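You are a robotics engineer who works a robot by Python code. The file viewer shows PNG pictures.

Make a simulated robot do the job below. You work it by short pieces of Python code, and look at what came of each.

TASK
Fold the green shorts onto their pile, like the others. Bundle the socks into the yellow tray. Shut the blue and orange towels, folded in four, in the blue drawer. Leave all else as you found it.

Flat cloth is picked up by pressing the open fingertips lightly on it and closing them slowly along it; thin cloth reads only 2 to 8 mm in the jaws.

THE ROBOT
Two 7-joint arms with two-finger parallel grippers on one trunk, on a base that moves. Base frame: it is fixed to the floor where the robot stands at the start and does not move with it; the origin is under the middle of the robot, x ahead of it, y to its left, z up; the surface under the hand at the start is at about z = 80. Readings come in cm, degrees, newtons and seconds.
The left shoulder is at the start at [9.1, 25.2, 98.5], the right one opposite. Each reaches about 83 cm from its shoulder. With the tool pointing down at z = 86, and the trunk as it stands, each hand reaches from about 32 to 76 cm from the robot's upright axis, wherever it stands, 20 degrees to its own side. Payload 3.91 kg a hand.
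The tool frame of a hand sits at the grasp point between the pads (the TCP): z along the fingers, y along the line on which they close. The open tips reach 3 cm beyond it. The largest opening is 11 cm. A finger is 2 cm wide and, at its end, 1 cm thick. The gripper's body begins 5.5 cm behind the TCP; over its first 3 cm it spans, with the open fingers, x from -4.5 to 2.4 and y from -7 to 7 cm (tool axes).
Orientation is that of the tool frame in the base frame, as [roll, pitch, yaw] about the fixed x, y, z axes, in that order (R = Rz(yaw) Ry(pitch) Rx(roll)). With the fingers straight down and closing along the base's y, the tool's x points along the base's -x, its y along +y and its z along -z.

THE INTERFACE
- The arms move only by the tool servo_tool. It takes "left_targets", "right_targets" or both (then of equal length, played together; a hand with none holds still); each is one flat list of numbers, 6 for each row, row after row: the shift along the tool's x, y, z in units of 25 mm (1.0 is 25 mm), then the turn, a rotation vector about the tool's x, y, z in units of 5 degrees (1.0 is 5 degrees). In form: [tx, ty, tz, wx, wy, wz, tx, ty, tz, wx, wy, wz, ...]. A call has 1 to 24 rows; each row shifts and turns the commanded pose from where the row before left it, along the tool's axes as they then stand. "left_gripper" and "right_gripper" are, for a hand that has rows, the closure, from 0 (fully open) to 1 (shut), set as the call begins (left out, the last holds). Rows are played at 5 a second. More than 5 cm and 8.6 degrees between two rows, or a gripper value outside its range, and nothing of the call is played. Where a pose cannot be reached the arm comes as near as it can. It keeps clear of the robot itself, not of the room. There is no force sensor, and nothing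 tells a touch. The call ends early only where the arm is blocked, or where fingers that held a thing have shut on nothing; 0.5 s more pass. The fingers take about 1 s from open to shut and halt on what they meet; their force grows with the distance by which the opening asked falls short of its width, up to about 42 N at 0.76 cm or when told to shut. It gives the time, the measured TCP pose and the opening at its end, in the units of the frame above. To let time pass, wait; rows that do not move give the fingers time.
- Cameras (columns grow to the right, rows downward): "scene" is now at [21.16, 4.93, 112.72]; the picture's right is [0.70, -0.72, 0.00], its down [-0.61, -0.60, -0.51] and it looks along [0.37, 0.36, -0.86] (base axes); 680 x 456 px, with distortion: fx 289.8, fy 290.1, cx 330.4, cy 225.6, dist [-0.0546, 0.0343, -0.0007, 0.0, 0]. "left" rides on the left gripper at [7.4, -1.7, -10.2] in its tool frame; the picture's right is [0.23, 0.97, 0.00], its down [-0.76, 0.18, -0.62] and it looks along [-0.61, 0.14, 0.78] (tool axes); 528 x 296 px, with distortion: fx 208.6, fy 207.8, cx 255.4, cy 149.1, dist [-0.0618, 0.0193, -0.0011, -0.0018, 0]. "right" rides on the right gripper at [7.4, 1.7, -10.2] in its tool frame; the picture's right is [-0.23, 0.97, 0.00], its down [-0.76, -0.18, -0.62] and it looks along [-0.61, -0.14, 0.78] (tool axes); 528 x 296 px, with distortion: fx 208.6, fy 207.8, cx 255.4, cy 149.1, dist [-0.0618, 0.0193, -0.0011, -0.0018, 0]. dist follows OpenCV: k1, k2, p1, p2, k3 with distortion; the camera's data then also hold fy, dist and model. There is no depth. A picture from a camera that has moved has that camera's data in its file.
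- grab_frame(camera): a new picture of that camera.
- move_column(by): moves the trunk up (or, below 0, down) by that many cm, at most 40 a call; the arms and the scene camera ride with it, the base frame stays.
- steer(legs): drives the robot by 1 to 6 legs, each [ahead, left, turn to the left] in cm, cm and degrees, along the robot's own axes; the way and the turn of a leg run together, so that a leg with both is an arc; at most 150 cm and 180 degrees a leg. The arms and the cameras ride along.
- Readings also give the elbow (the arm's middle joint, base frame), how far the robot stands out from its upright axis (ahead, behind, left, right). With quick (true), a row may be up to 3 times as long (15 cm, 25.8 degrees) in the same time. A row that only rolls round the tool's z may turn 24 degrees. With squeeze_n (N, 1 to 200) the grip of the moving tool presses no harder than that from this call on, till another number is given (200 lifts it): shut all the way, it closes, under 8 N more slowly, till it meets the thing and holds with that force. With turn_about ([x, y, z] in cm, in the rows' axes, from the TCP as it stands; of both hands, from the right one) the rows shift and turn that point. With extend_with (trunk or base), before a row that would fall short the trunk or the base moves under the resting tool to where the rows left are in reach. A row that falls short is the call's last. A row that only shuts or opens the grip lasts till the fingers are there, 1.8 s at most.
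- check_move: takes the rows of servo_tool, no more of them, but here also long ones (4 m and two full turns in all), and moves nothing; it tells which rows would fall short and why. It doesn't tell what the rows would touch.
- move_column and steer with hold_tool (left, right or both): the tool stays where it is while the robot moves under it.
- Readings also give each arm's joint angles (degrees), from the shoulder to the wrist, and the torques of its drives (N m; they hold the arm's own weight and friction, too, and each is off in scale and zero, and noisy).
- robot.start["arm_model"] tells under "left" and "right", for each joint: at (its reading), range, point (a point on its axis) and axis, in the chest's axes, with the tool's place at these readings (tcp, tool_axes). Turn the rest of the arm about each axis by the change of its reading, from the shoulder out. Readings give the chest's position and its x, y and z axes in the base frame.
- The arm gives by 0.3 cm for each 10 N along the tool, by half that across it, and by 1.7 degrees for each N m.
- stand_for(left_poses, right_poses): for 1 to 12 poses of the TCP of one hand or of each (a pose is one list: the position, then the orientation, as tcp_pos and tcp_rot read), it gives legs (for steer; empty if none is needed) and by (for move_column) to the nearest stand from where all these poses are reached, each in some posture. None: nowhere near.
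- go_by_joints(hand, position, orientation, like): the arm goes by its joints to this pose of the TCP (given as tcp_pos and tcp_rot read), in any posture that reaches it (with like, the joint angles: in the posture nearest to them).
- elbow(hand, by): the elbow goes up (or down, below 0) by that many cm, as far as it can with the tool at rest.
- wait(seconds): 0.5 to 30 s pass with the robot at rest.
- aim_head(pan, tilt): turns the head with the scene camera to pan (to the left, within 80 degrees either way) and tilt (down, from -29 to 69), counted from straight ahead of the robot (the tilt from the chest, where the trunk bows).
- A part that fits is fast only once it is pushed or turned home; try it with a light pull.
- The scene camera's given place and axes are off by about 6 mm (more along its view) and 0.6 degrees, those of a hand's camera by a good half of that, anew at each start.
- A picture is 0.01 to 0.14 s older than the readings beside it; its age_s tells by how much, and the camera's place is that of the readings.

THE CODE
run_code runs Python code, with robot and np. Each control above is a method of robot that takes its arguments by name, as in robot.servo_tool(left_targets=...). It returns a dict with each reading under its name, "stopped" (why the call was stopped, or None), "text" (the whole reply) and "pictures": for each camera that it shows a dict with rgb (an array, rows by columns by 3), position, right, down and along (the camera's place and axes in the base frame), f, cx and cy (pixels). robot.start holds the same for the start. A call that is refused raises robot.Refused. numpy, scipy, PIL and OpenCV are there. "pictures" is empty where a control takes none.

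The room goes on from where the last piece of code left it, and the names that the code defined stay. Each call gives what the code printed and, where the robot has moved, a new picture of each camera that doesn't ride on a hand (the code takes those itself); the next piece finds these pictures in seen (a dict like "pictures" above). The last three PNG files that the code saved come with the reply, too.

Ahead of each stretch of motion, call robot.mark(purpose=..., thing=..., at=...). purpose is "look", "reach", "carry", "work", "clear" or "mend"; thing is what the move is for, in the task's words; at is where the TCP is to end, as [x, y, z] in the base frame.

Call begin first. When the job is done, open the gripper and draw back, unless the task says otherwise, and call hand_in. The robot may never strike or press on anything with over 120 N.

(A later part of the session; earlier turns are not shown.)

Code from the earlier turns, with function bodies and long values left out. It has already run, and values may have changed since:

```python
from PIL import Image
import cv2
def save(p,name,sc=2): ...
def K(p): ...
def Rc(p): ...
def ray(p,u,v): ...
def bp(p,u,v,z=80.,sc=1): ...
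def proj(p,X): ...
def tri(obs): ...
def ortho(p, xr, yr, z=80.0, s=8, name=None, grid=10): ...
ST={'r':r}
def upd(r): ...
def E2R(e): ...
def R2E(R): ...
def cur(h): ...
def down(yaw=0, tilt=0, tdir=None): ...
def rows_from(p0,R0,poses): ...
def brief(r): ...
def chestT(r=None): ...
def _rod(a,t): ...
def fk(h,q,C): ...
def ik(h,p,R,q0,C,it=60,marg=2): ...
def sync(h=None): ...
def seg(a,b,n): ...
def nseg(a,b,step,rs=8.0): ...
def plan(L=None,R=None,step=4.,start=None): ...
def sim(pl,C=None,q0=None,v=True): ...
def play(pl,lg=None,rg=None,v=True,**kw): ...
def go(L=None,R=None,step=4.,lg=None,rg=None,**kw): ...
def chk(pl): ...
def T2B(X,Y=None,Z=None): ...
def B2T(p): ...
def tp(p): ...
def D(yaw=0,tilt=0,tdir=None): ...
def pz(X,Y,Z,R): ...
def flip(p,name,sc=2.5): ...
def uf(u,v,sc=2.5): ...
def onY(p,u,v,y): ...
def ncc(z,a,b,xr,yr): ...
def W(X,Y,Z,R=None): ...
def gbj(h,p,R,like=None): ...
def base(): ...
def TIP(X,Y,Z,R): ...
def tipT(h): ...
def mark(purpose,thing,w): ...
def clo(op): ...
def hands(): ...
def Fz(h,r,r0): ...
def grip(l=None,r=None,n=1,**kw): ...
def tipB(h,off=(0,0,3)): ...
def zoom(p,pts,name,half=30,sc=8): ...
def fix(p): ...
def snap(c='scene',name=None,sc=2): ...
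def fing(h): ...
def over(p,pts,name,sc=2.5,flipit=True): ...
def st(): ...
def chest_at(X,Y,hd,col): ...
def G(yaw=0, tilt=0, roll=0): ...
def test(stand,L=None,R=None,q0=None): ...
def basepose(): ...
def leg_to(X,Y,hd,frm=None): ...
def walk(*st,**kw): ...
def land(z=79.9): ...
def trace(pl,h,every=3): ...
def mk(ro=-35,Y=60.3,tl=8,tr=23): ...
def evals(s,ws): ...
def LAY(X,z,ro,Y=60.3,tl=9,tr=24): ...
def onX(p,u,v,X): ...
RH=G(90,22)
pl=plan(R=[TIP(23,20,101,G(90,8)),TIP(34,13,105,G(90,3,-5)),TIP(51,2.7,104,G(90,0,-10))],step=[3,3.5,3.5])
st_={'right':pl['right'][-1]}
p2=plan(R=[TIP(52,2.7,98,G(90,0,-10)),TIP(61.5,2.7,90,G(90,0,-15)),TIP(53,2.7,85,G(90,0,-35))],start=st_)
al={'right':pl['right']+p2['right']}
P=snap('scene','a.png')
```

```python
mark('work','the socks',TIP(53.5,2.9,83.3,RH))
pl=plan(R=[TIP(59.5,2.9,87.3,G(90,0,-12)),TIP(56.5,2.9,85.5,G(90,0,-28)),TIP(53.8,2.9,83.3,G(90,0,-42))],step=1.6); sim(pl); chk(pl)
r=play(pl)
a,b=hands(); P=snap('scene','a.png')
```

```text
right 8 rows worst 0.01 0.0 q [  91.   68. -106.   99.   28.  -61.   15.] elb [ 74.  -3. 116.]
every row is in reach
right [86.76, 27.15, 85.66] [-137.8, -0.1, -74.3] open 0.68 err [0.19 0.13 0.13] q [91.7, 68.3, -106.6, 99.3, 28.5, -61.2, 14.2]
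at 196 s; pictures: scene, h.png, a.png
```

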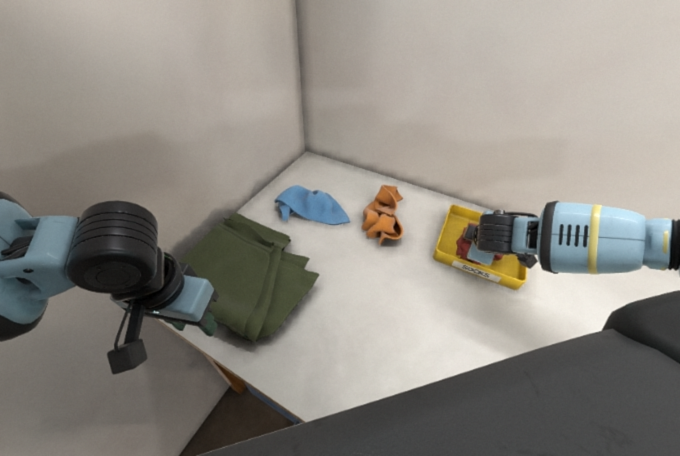

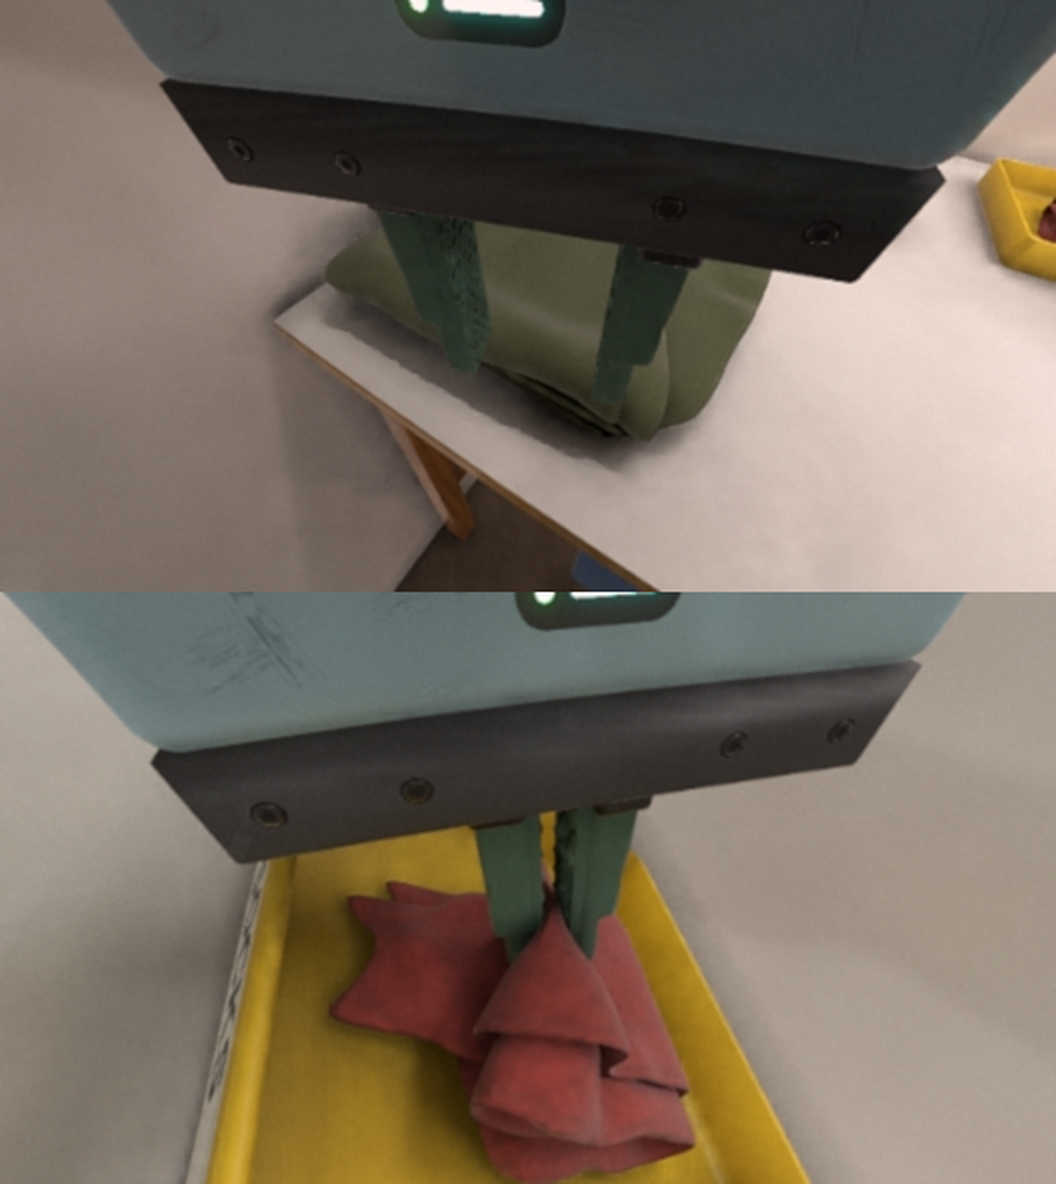

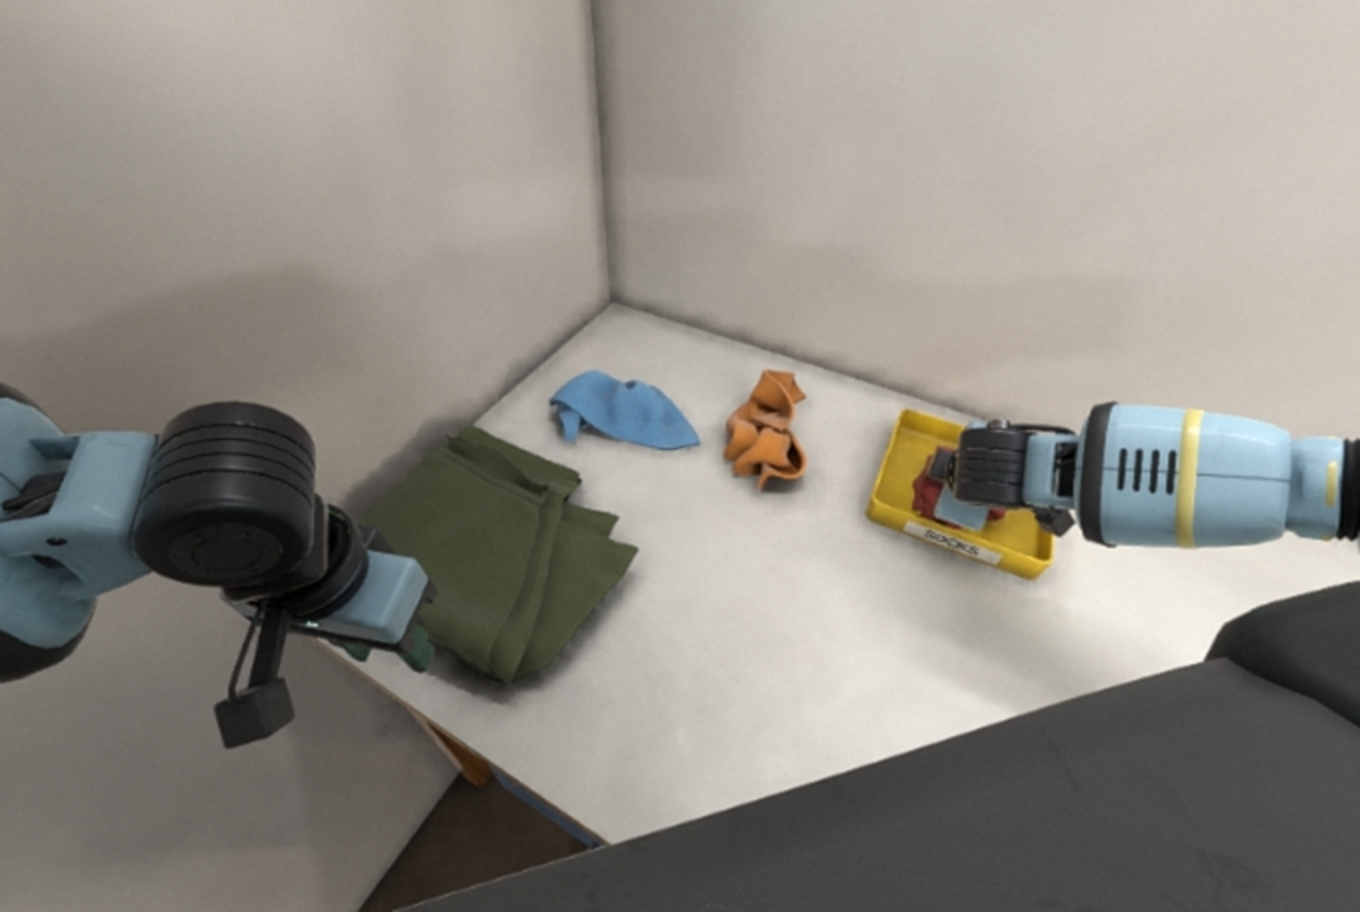

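```python
r=go(R=[TIP(53.2,2.9,82.9,G(90,0,-43))],v=False)
mark('clear','the socks',TIP(38,8,96,RH))
r=grip(r=clo(3.5))
r=go(R=[TIP(49.8,2.9,86.3,G(90,0,-43)),TIP(45,3,93,G(75,0,-25)),TIP(42,12,97,G(30,10,0))],step=[1.6,3,4])
b=snap('right'); flip(b,'h.png'); P=snap('scene','a.png')
```

```text
t 197.9 open 3.97 3.48 None
right [74.43, 32.89, 100.04] [-179.8, 10.0, -134.4] open 3.48 err [0.09 0.09 0.09] q [104.7, 65.6, -89.1, 105.7, 79.7, -82.5, 54.8]
at 201 s; pictures: scene, h.png, a.png
```

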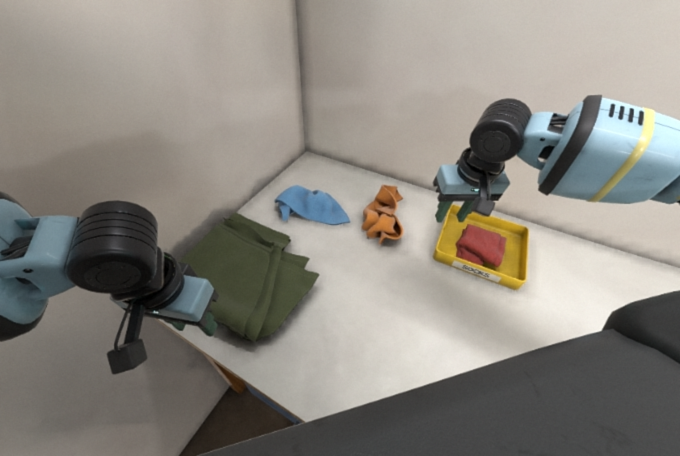

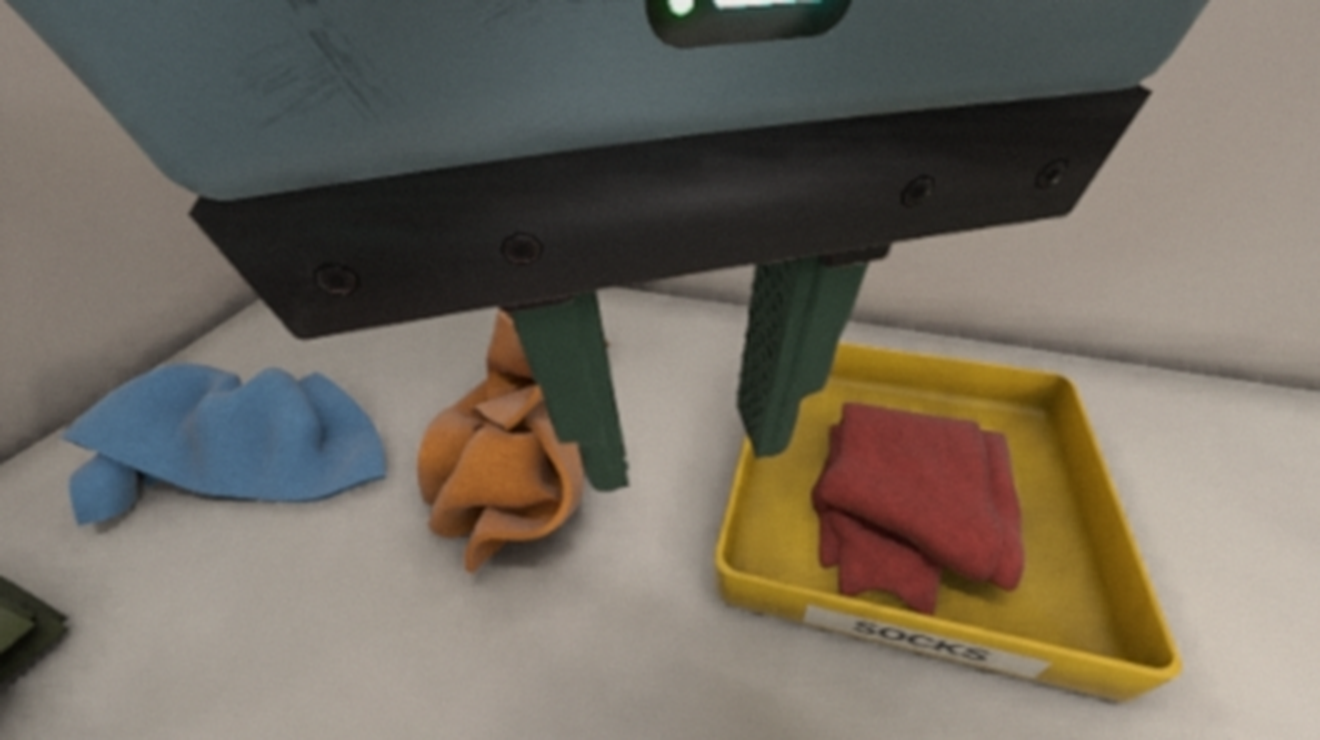

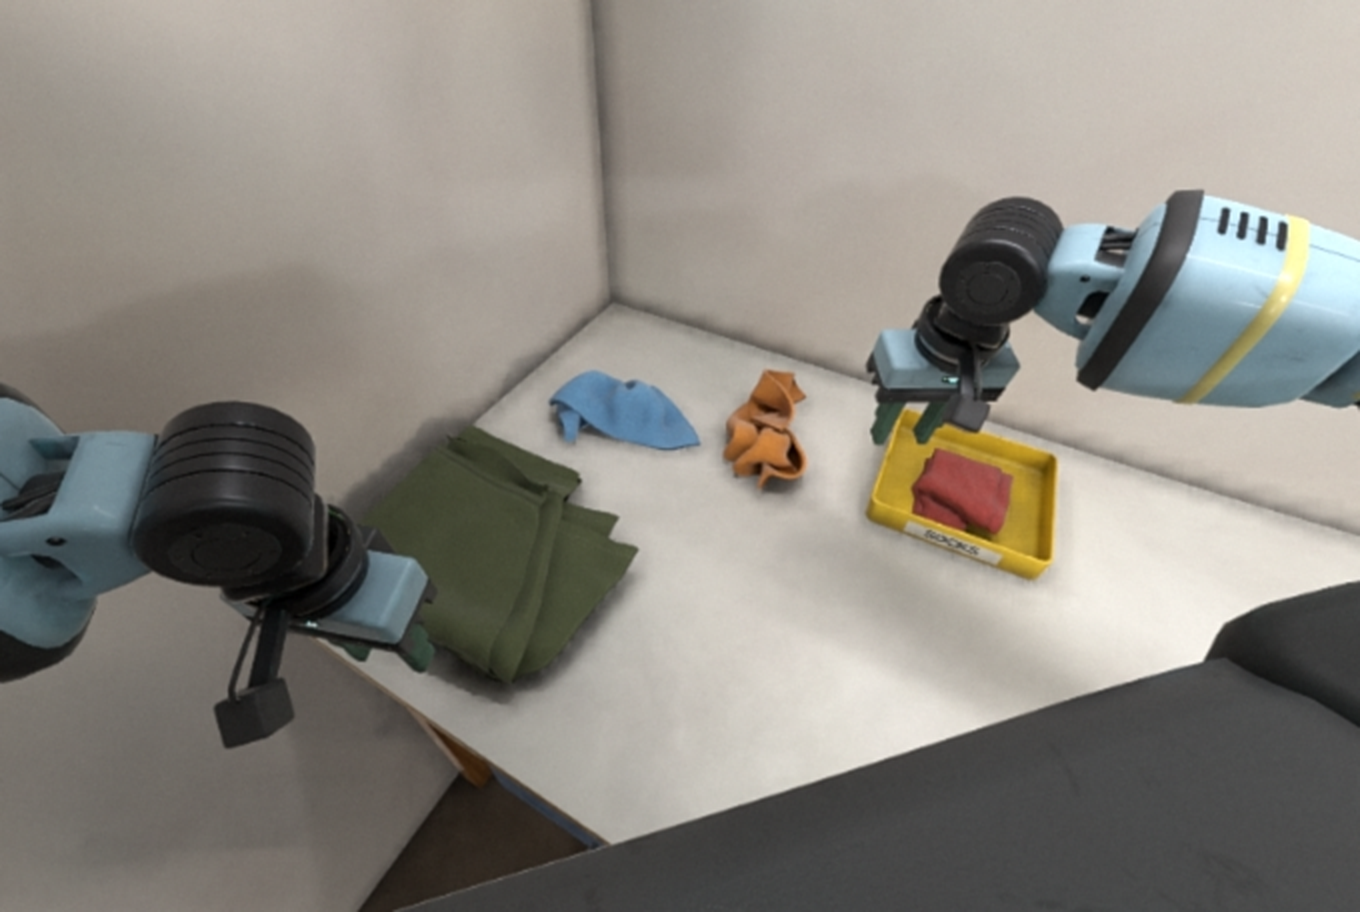

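```python
def crop(p,box,name=None,sc=8,fl=False):
    im=p['rgb'][::-1,::-1] if fl else p['rgb']; u0,v0,u1,v1=box
    o=cv2.resize(np.ascontiguousarray(im[v0:v1,u0:u1]),None,fx=sc,fy=sc,interpolation=cv2.INTER_CUBIC)
    if name: Image.fromarray(o).save(name)
    return o
X,e=tri([(P,762/2-.25,490/2-.25),(b,*uf(470,571))]); print('orange near',B2T(X),e)
X,e=tri([(P,699/2-.25,446/2-.25),(b,*uf(386,477))]); print('blue right',B2T(X),e)
crop(P,(340,170,430,260),'a.png',9); crop(b,(150,110,270,240),'b.png',7,True);
```

```text
orange near [42.85 26.01 80.58] [array([0.3, 0.7]), array([0.6, 1.3])]
blue right [48.16 37.79 78.36] [array([0.1, 0.8]), array([0.3, 1.2])]
at 201 s; pictures: a.png, b.png
```

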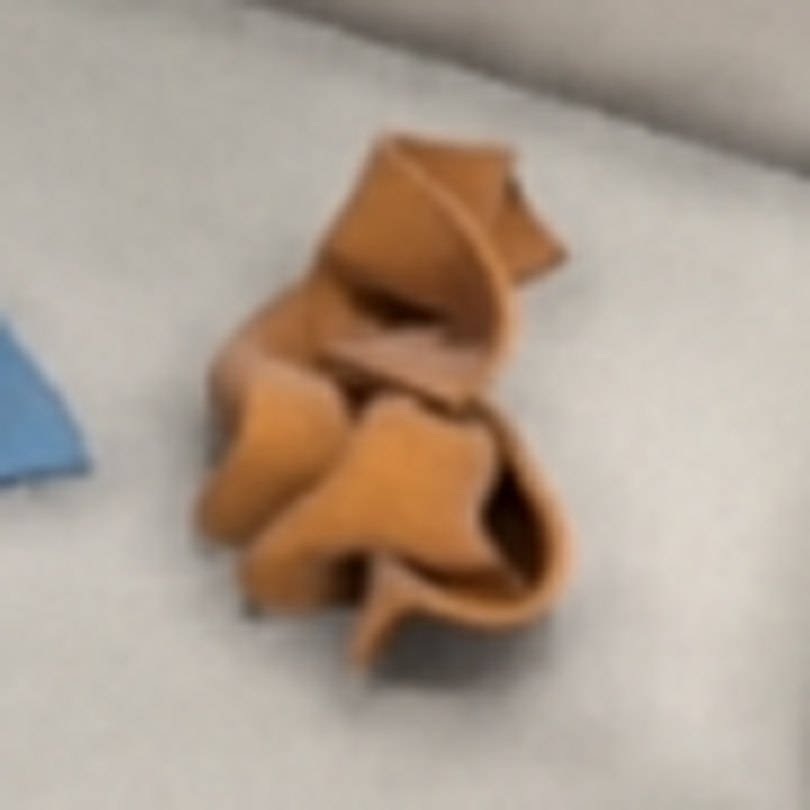

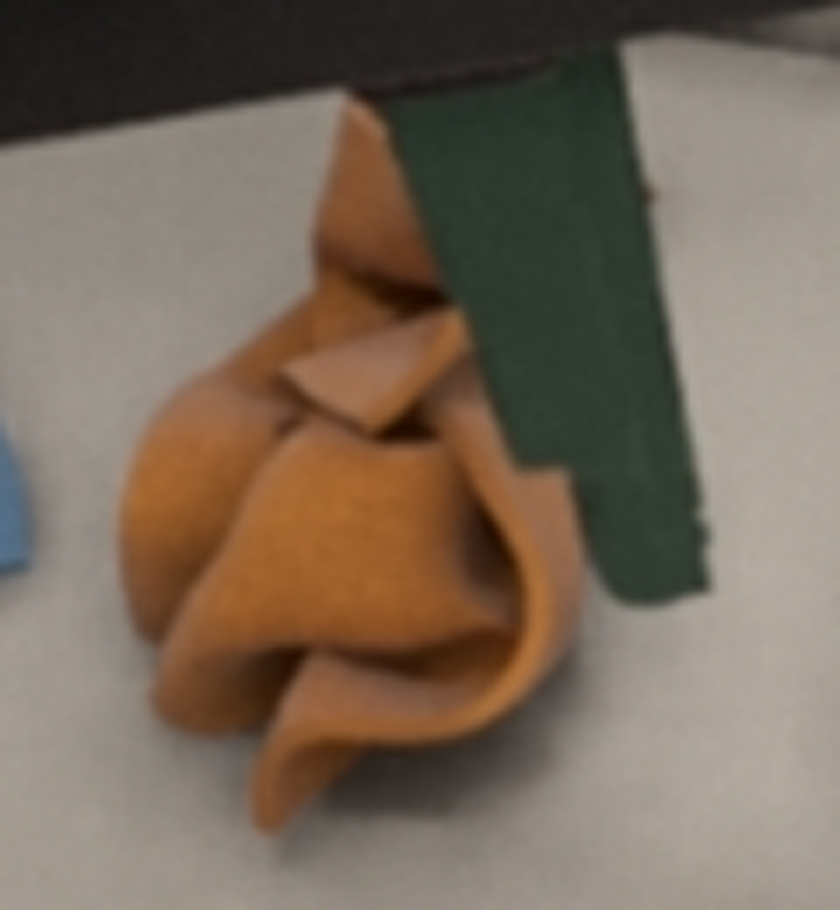

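```python
b0=b; RO=G(5,25)
mark('reach','the orange towel',TIP(43.5,26,80.8,RO))
pl=plan(R=[TIP(38,25.3,86.5,RO)]); sim(pl); chk(pl)
r=play(pl,rg=clo(4))
b=snap('right'); flip(b,'h.png')
```

```text
right 5 rows worst 0.0 0.0 q [ 95.  39. -96.  96.  53. -82. 103.] elb [ 71.  14. 114.]
every row is in reach
right [66.18, 44.5, 89.28] [-179.9, 25.4, -159.4] open 3.97 err [0.07 0.03 0.06] q [93.9, 38.7, -95.2, 96.4, 51.8, -82.3, 103.0]
at 203 s; pictures: scene, h.png
```

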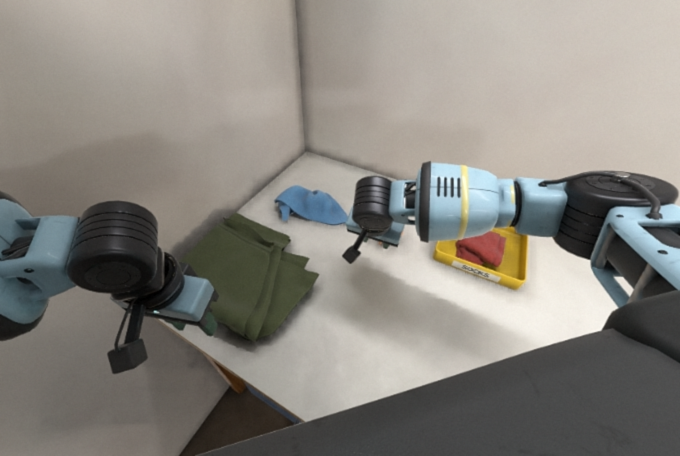

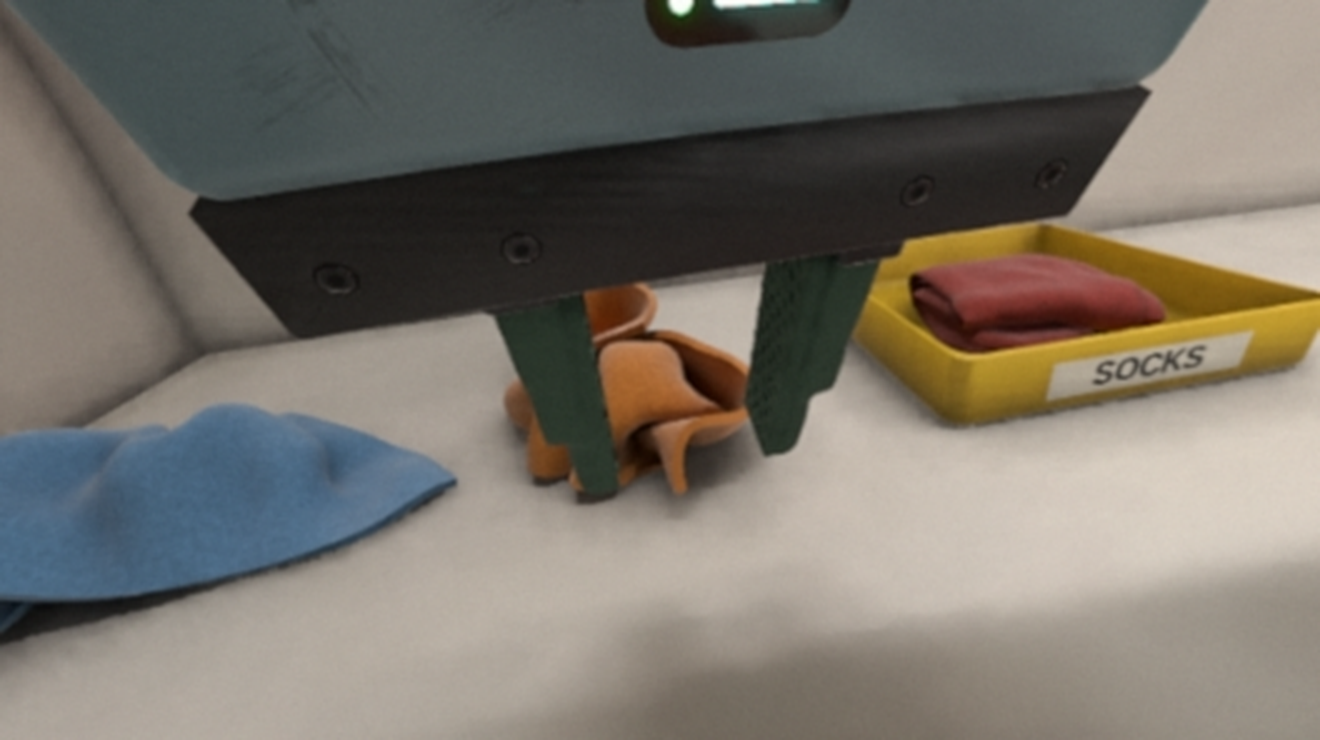

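```python
X,e=tri([(b,*uf(680,492)),(b0,*uf(470,571))]); print('tip',B2T(X),e)
X,e=tri([(b,*uf(655,428)),(b0,*uf((150+315/7)*2.5,(110+652/7)*2.5))]); print('root',B2T(X),e)
X,e=tri([(b,*uf(455,482)),(b0,*uf(386,477))]); print('blue',B2T(X),e)
crop(b,(190,110,320,215),'a.png',8,True);
```

```text
tip [42.5  25.44 81.16] [array([0.1, 0.1]), array([-0. , -0.1])]
root [45.95 26.09 82.21] [array([0.1, 0.1]), array([-0.1, -0.1])]
blue [47.28 36.28 79.81] [array([-0.4, -0.3]), array([0.3, 0.3])]
at 203 s; pictures: a.png
```

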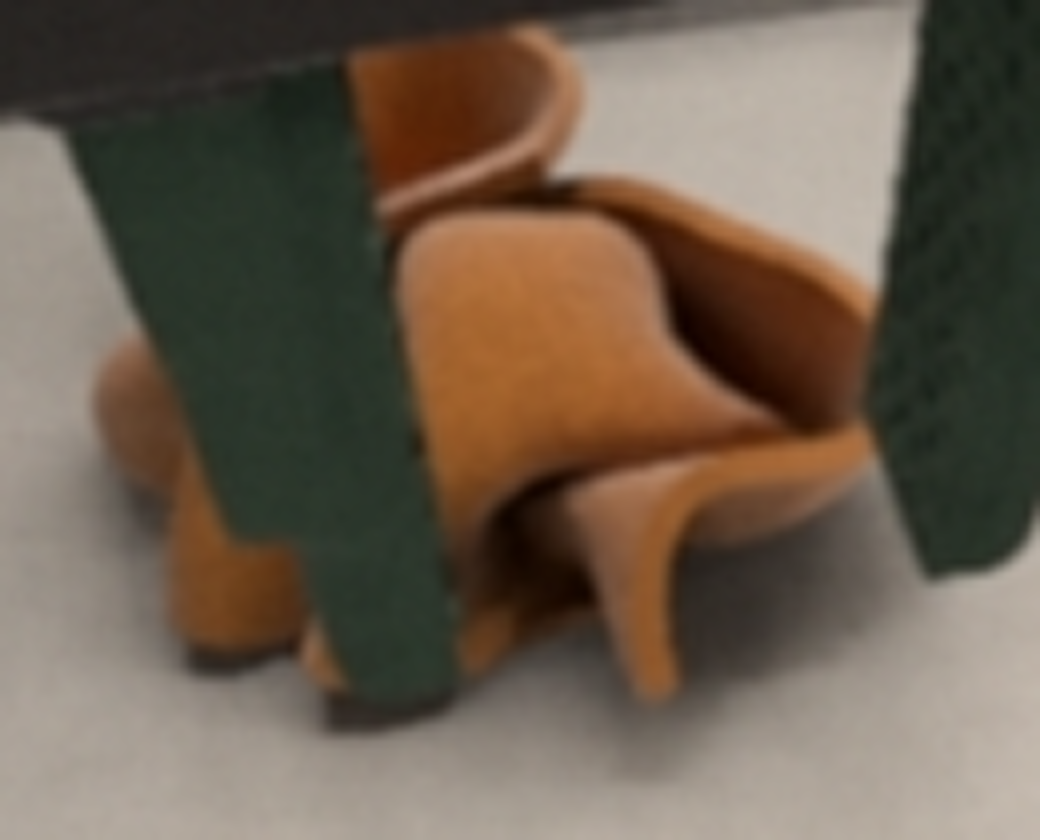

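```python
r=go(R=[TIP(41,25.3,82.3,RO),TIP(43.7,25.5,80.8,RO)],step=[2.5,1.3],rg=clo(3))
b=snap('right'); flip(b,'a.png')
r=grip(r=1,squeeze_n=25)
b=snap('right'); flip(b,'h.png')
```

```text
right [71.57, 46.26, 83.58] [-179.7, 25.2, -159.2] open 3.05 err [0.02 0.07 0.06] q [89.9, 35.9, -96.7, 80.0, 51.1, -71.0, 94.7]
t 205.9 open 3.97 0.27 None
at 206 s; pictures: scene, a.png, h.png
```

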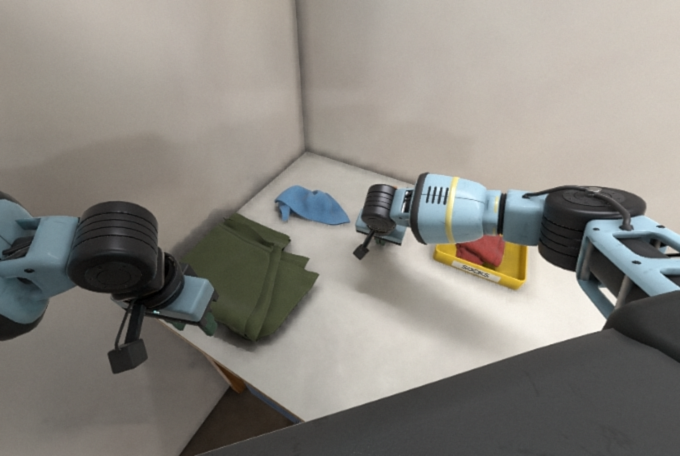

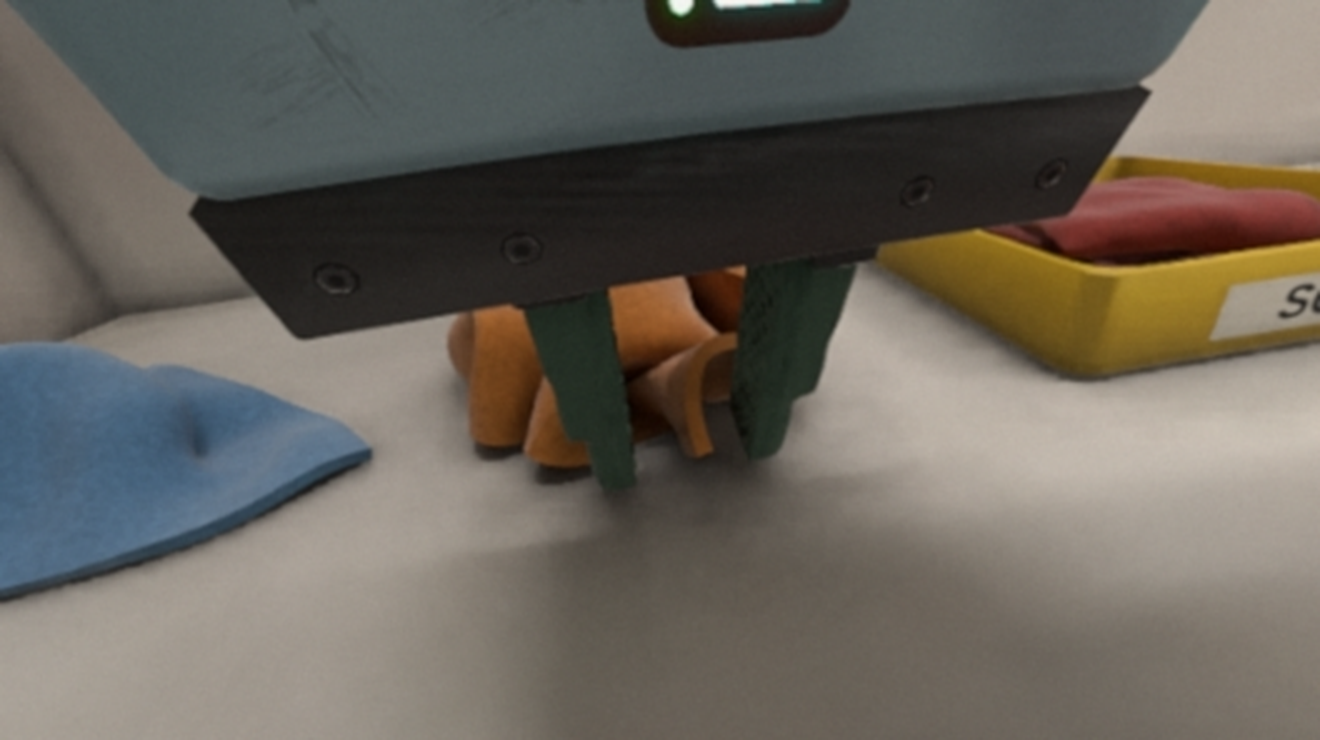

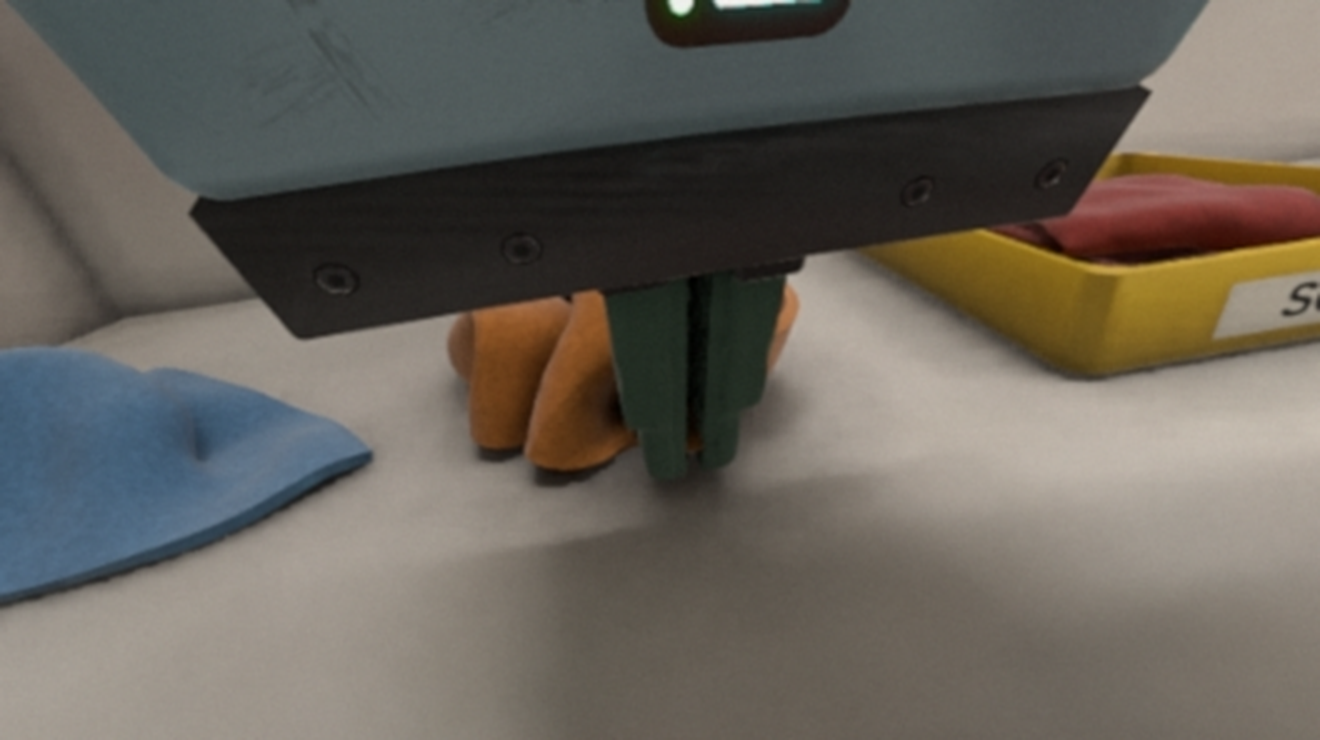

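```python
mark('carry','the orange towel',TIP(28,-15,122,RO))
pl=plan(L=[TIP(0,42,95,G(20,5)),TIP(-3,45,96,G(35,5)),TIP(-6,48,97,G(44,10))],R=[TIP(43,25.5,90,RO),TIP(38,27,108,G(15,28)),TIP(28,30,123,G(35,38))],step=[3,4,4]); trace(pl,'left',5); trace(pl,'right',5); chk(pl)
r=play(pl)
b=snap('right'); a=snap('left'); P=snap('scene','a.png')
```

```text
0 0.0 [110.  39. -99. 122.  82. -80.  60.] elb [-27.  58. 121.] wr [ -2.  41. 117.]
5 0.0 [110.  42. -99. 123.  82. -80.  65.] elb [-29.  59. 121.] wr [ -3.  42. 117.]
10 0.0 [112.  49. -99. 127.  81. -81.  74.] elb [-33.  59. 122.] wr [ -6.  44. 118.]
13 0.0 [112.  54. -99. 131.  78. -82.  78.] elb [-36.  59. 122.] wr [ -9.  45. 119.]
0 0.0 [ 92.  37. -96.  83.  52. -73.  95.] elb [ 32.  -5. 113.] wr [ 34.  25. 103.]
5 0.0 [104.  42. -91.  97.  60. -87.  92.] elb [ 34.  -6. 119.] wr [ 31.  25. 117.]
10 0.0 [119.  39. -83. 108.  70. -99.  86.] elb [ 33.  -5. 127.] wr [ 23.  24. 133.]
13 0.0 [ 128.   34.  -78.  111.   75. -102.   81.] elb [ 32.  -3. 131.] wr [ 17.  22. 140.]
every row is in reach
left [18.63, 54.58, 99.92] [-179.8, 10.2, -120.3] open 3.97 err [ 0.07 -0.   -0.03] q [111.7, 54.3, -98.7, 130.6, 77.8, -81.8, 77.7]
right [55.29, 45.39, 125.43] [179.8, 37.8, -129.6] open 0.27 err [0.06 0.04 0.07] q [127.9, 34.3, -78.2, 110.4, 75.2, -101.6, 80.7]
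at 209 s; pictures: scene, a.png
```

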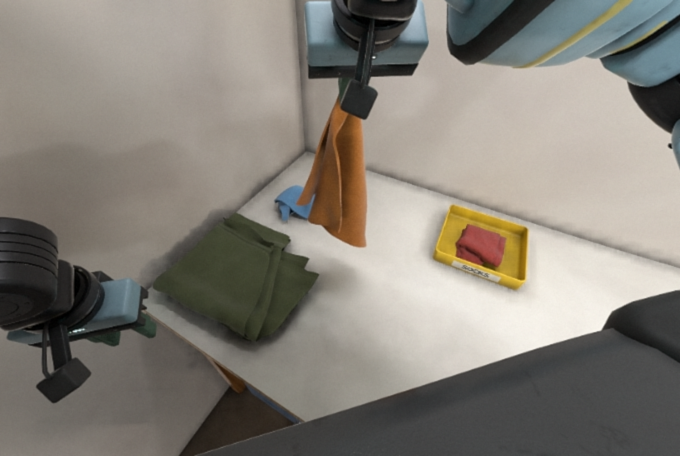

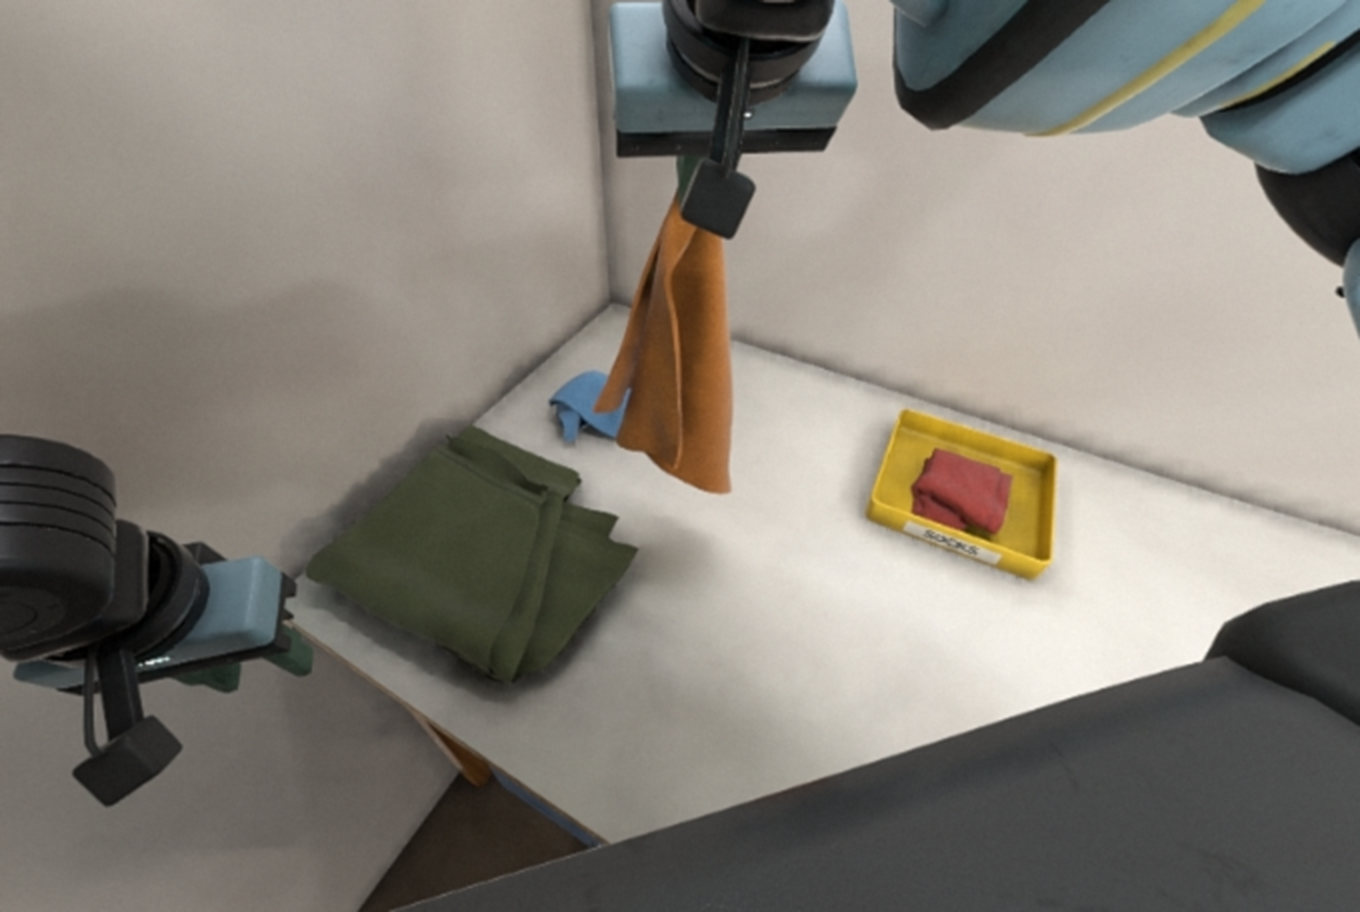

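```python
r=walk((-30,-12,0))
r=upd(robot.aim_head(pan=0,tilt=40))
P=snap('scene','a.png'); a=snap('left'); flip(a,'h.png'); print(B2T(P['position']))
```

```text
walk [[-15.8, -11.9, -43.9]] None -> [-29.79 -11.5   -0.06] tips [10.29  9.69 96.99] [ 22.29 -26.8  123.02] open 3.97 0.27
[-13.53 -11.76 139.51]
at 218 s; pictures: scene, a.png, h.png
```

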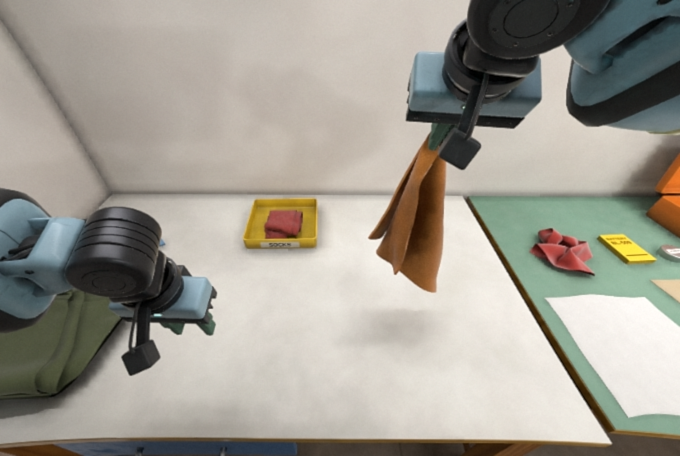

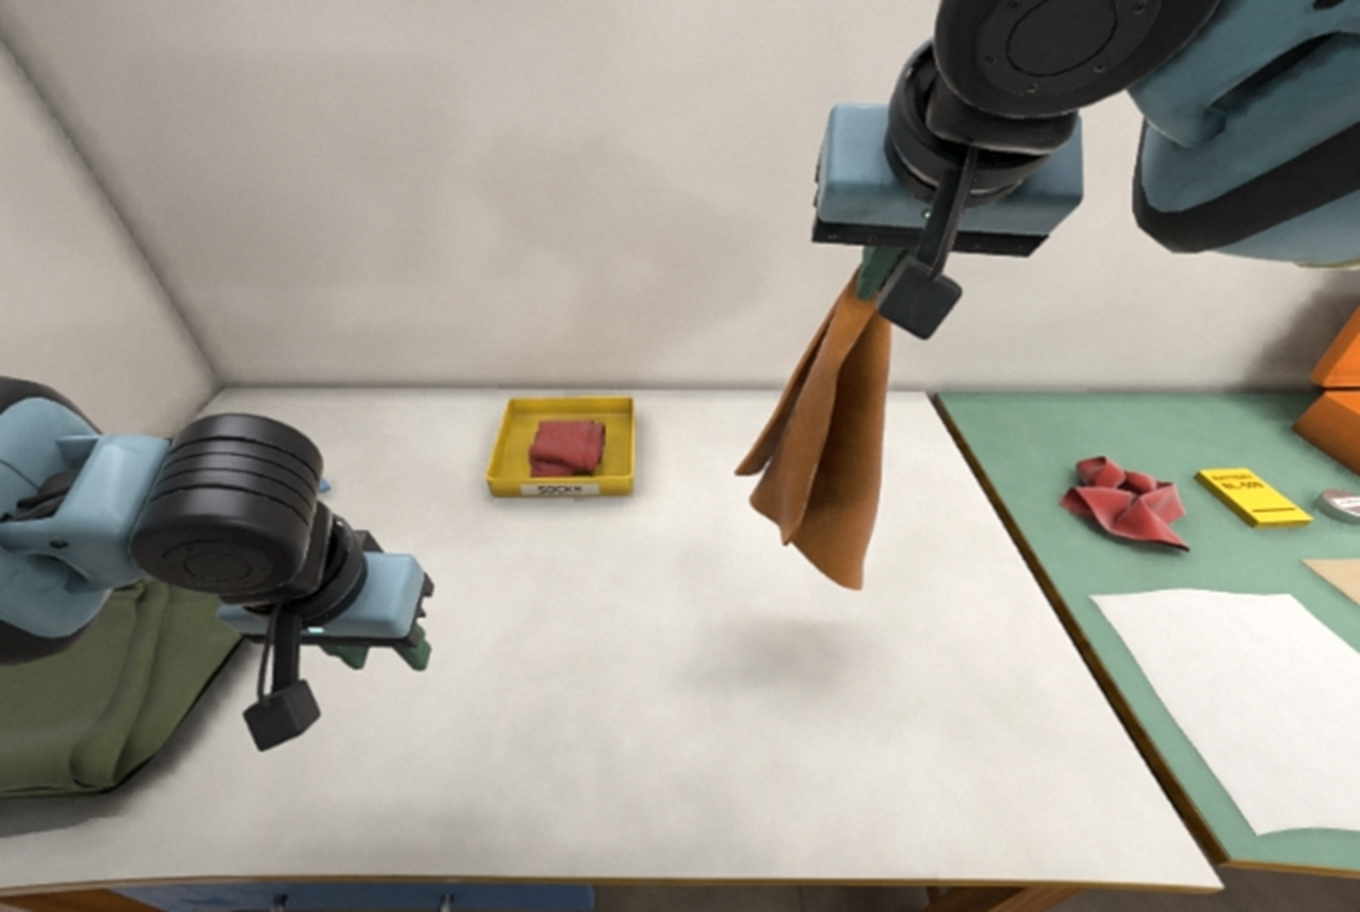

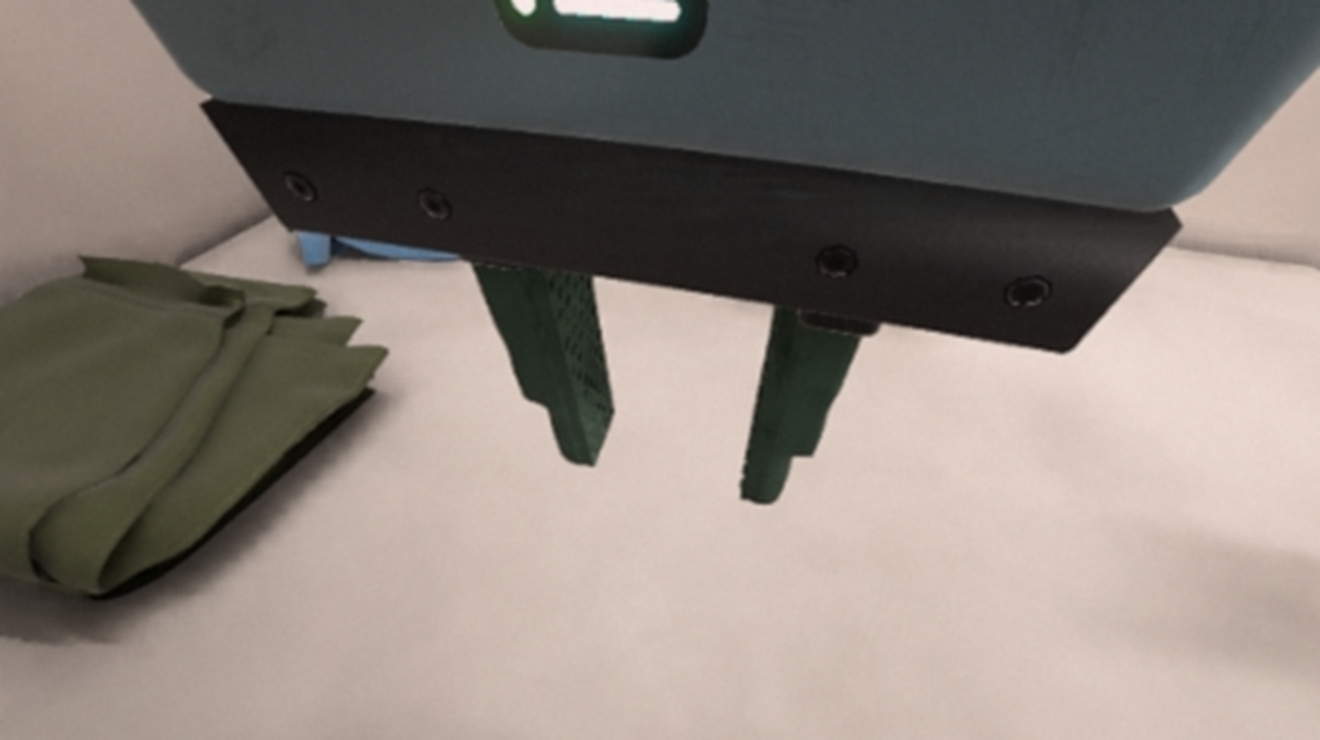

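```python
mark('reach','the orange towel',TIP(23,-19,99,RO))
RLa=G(-70,50)
pl=plan(L=[TIP(18,-7,100,RLa)]); trace(pl,'left'); chk(pl)
r=play(pl)
a,b=hands(); P=snap('scene','a.png')
```

```text
0 0.0 [111.  54. -98. 131.  75. -78.  73.] elb [ -4.  39. 122.] wr [  6.  10. 119.]
3 0.0 [109.  54. -97. 131.  69. -64.  55.] elb [ -4.  39. 121.] wr [  6.   9. 118.]
6 0.0 [106.  52. -97. 126.  68. -48.  33.] elb [ -3.  38. 120.] wr [  8.   9. 116.]
9 0.0 [104.  48. -97. 117.  84. -32.  -1.] elb [ -1.  36. 119.] wr [ 12.   9. 114.]
every row is in reach
left [55.4, 10.3, 101.92] [-179.6, 50.0, 125.8] open 3.97 err [ 0.08 -0.02 -0.01] q [103.6, 48.0, -96.7, 116.6, 83.9, -32.4, -1.3]
at 221 s; pictures: scene, h.png, a.png
```

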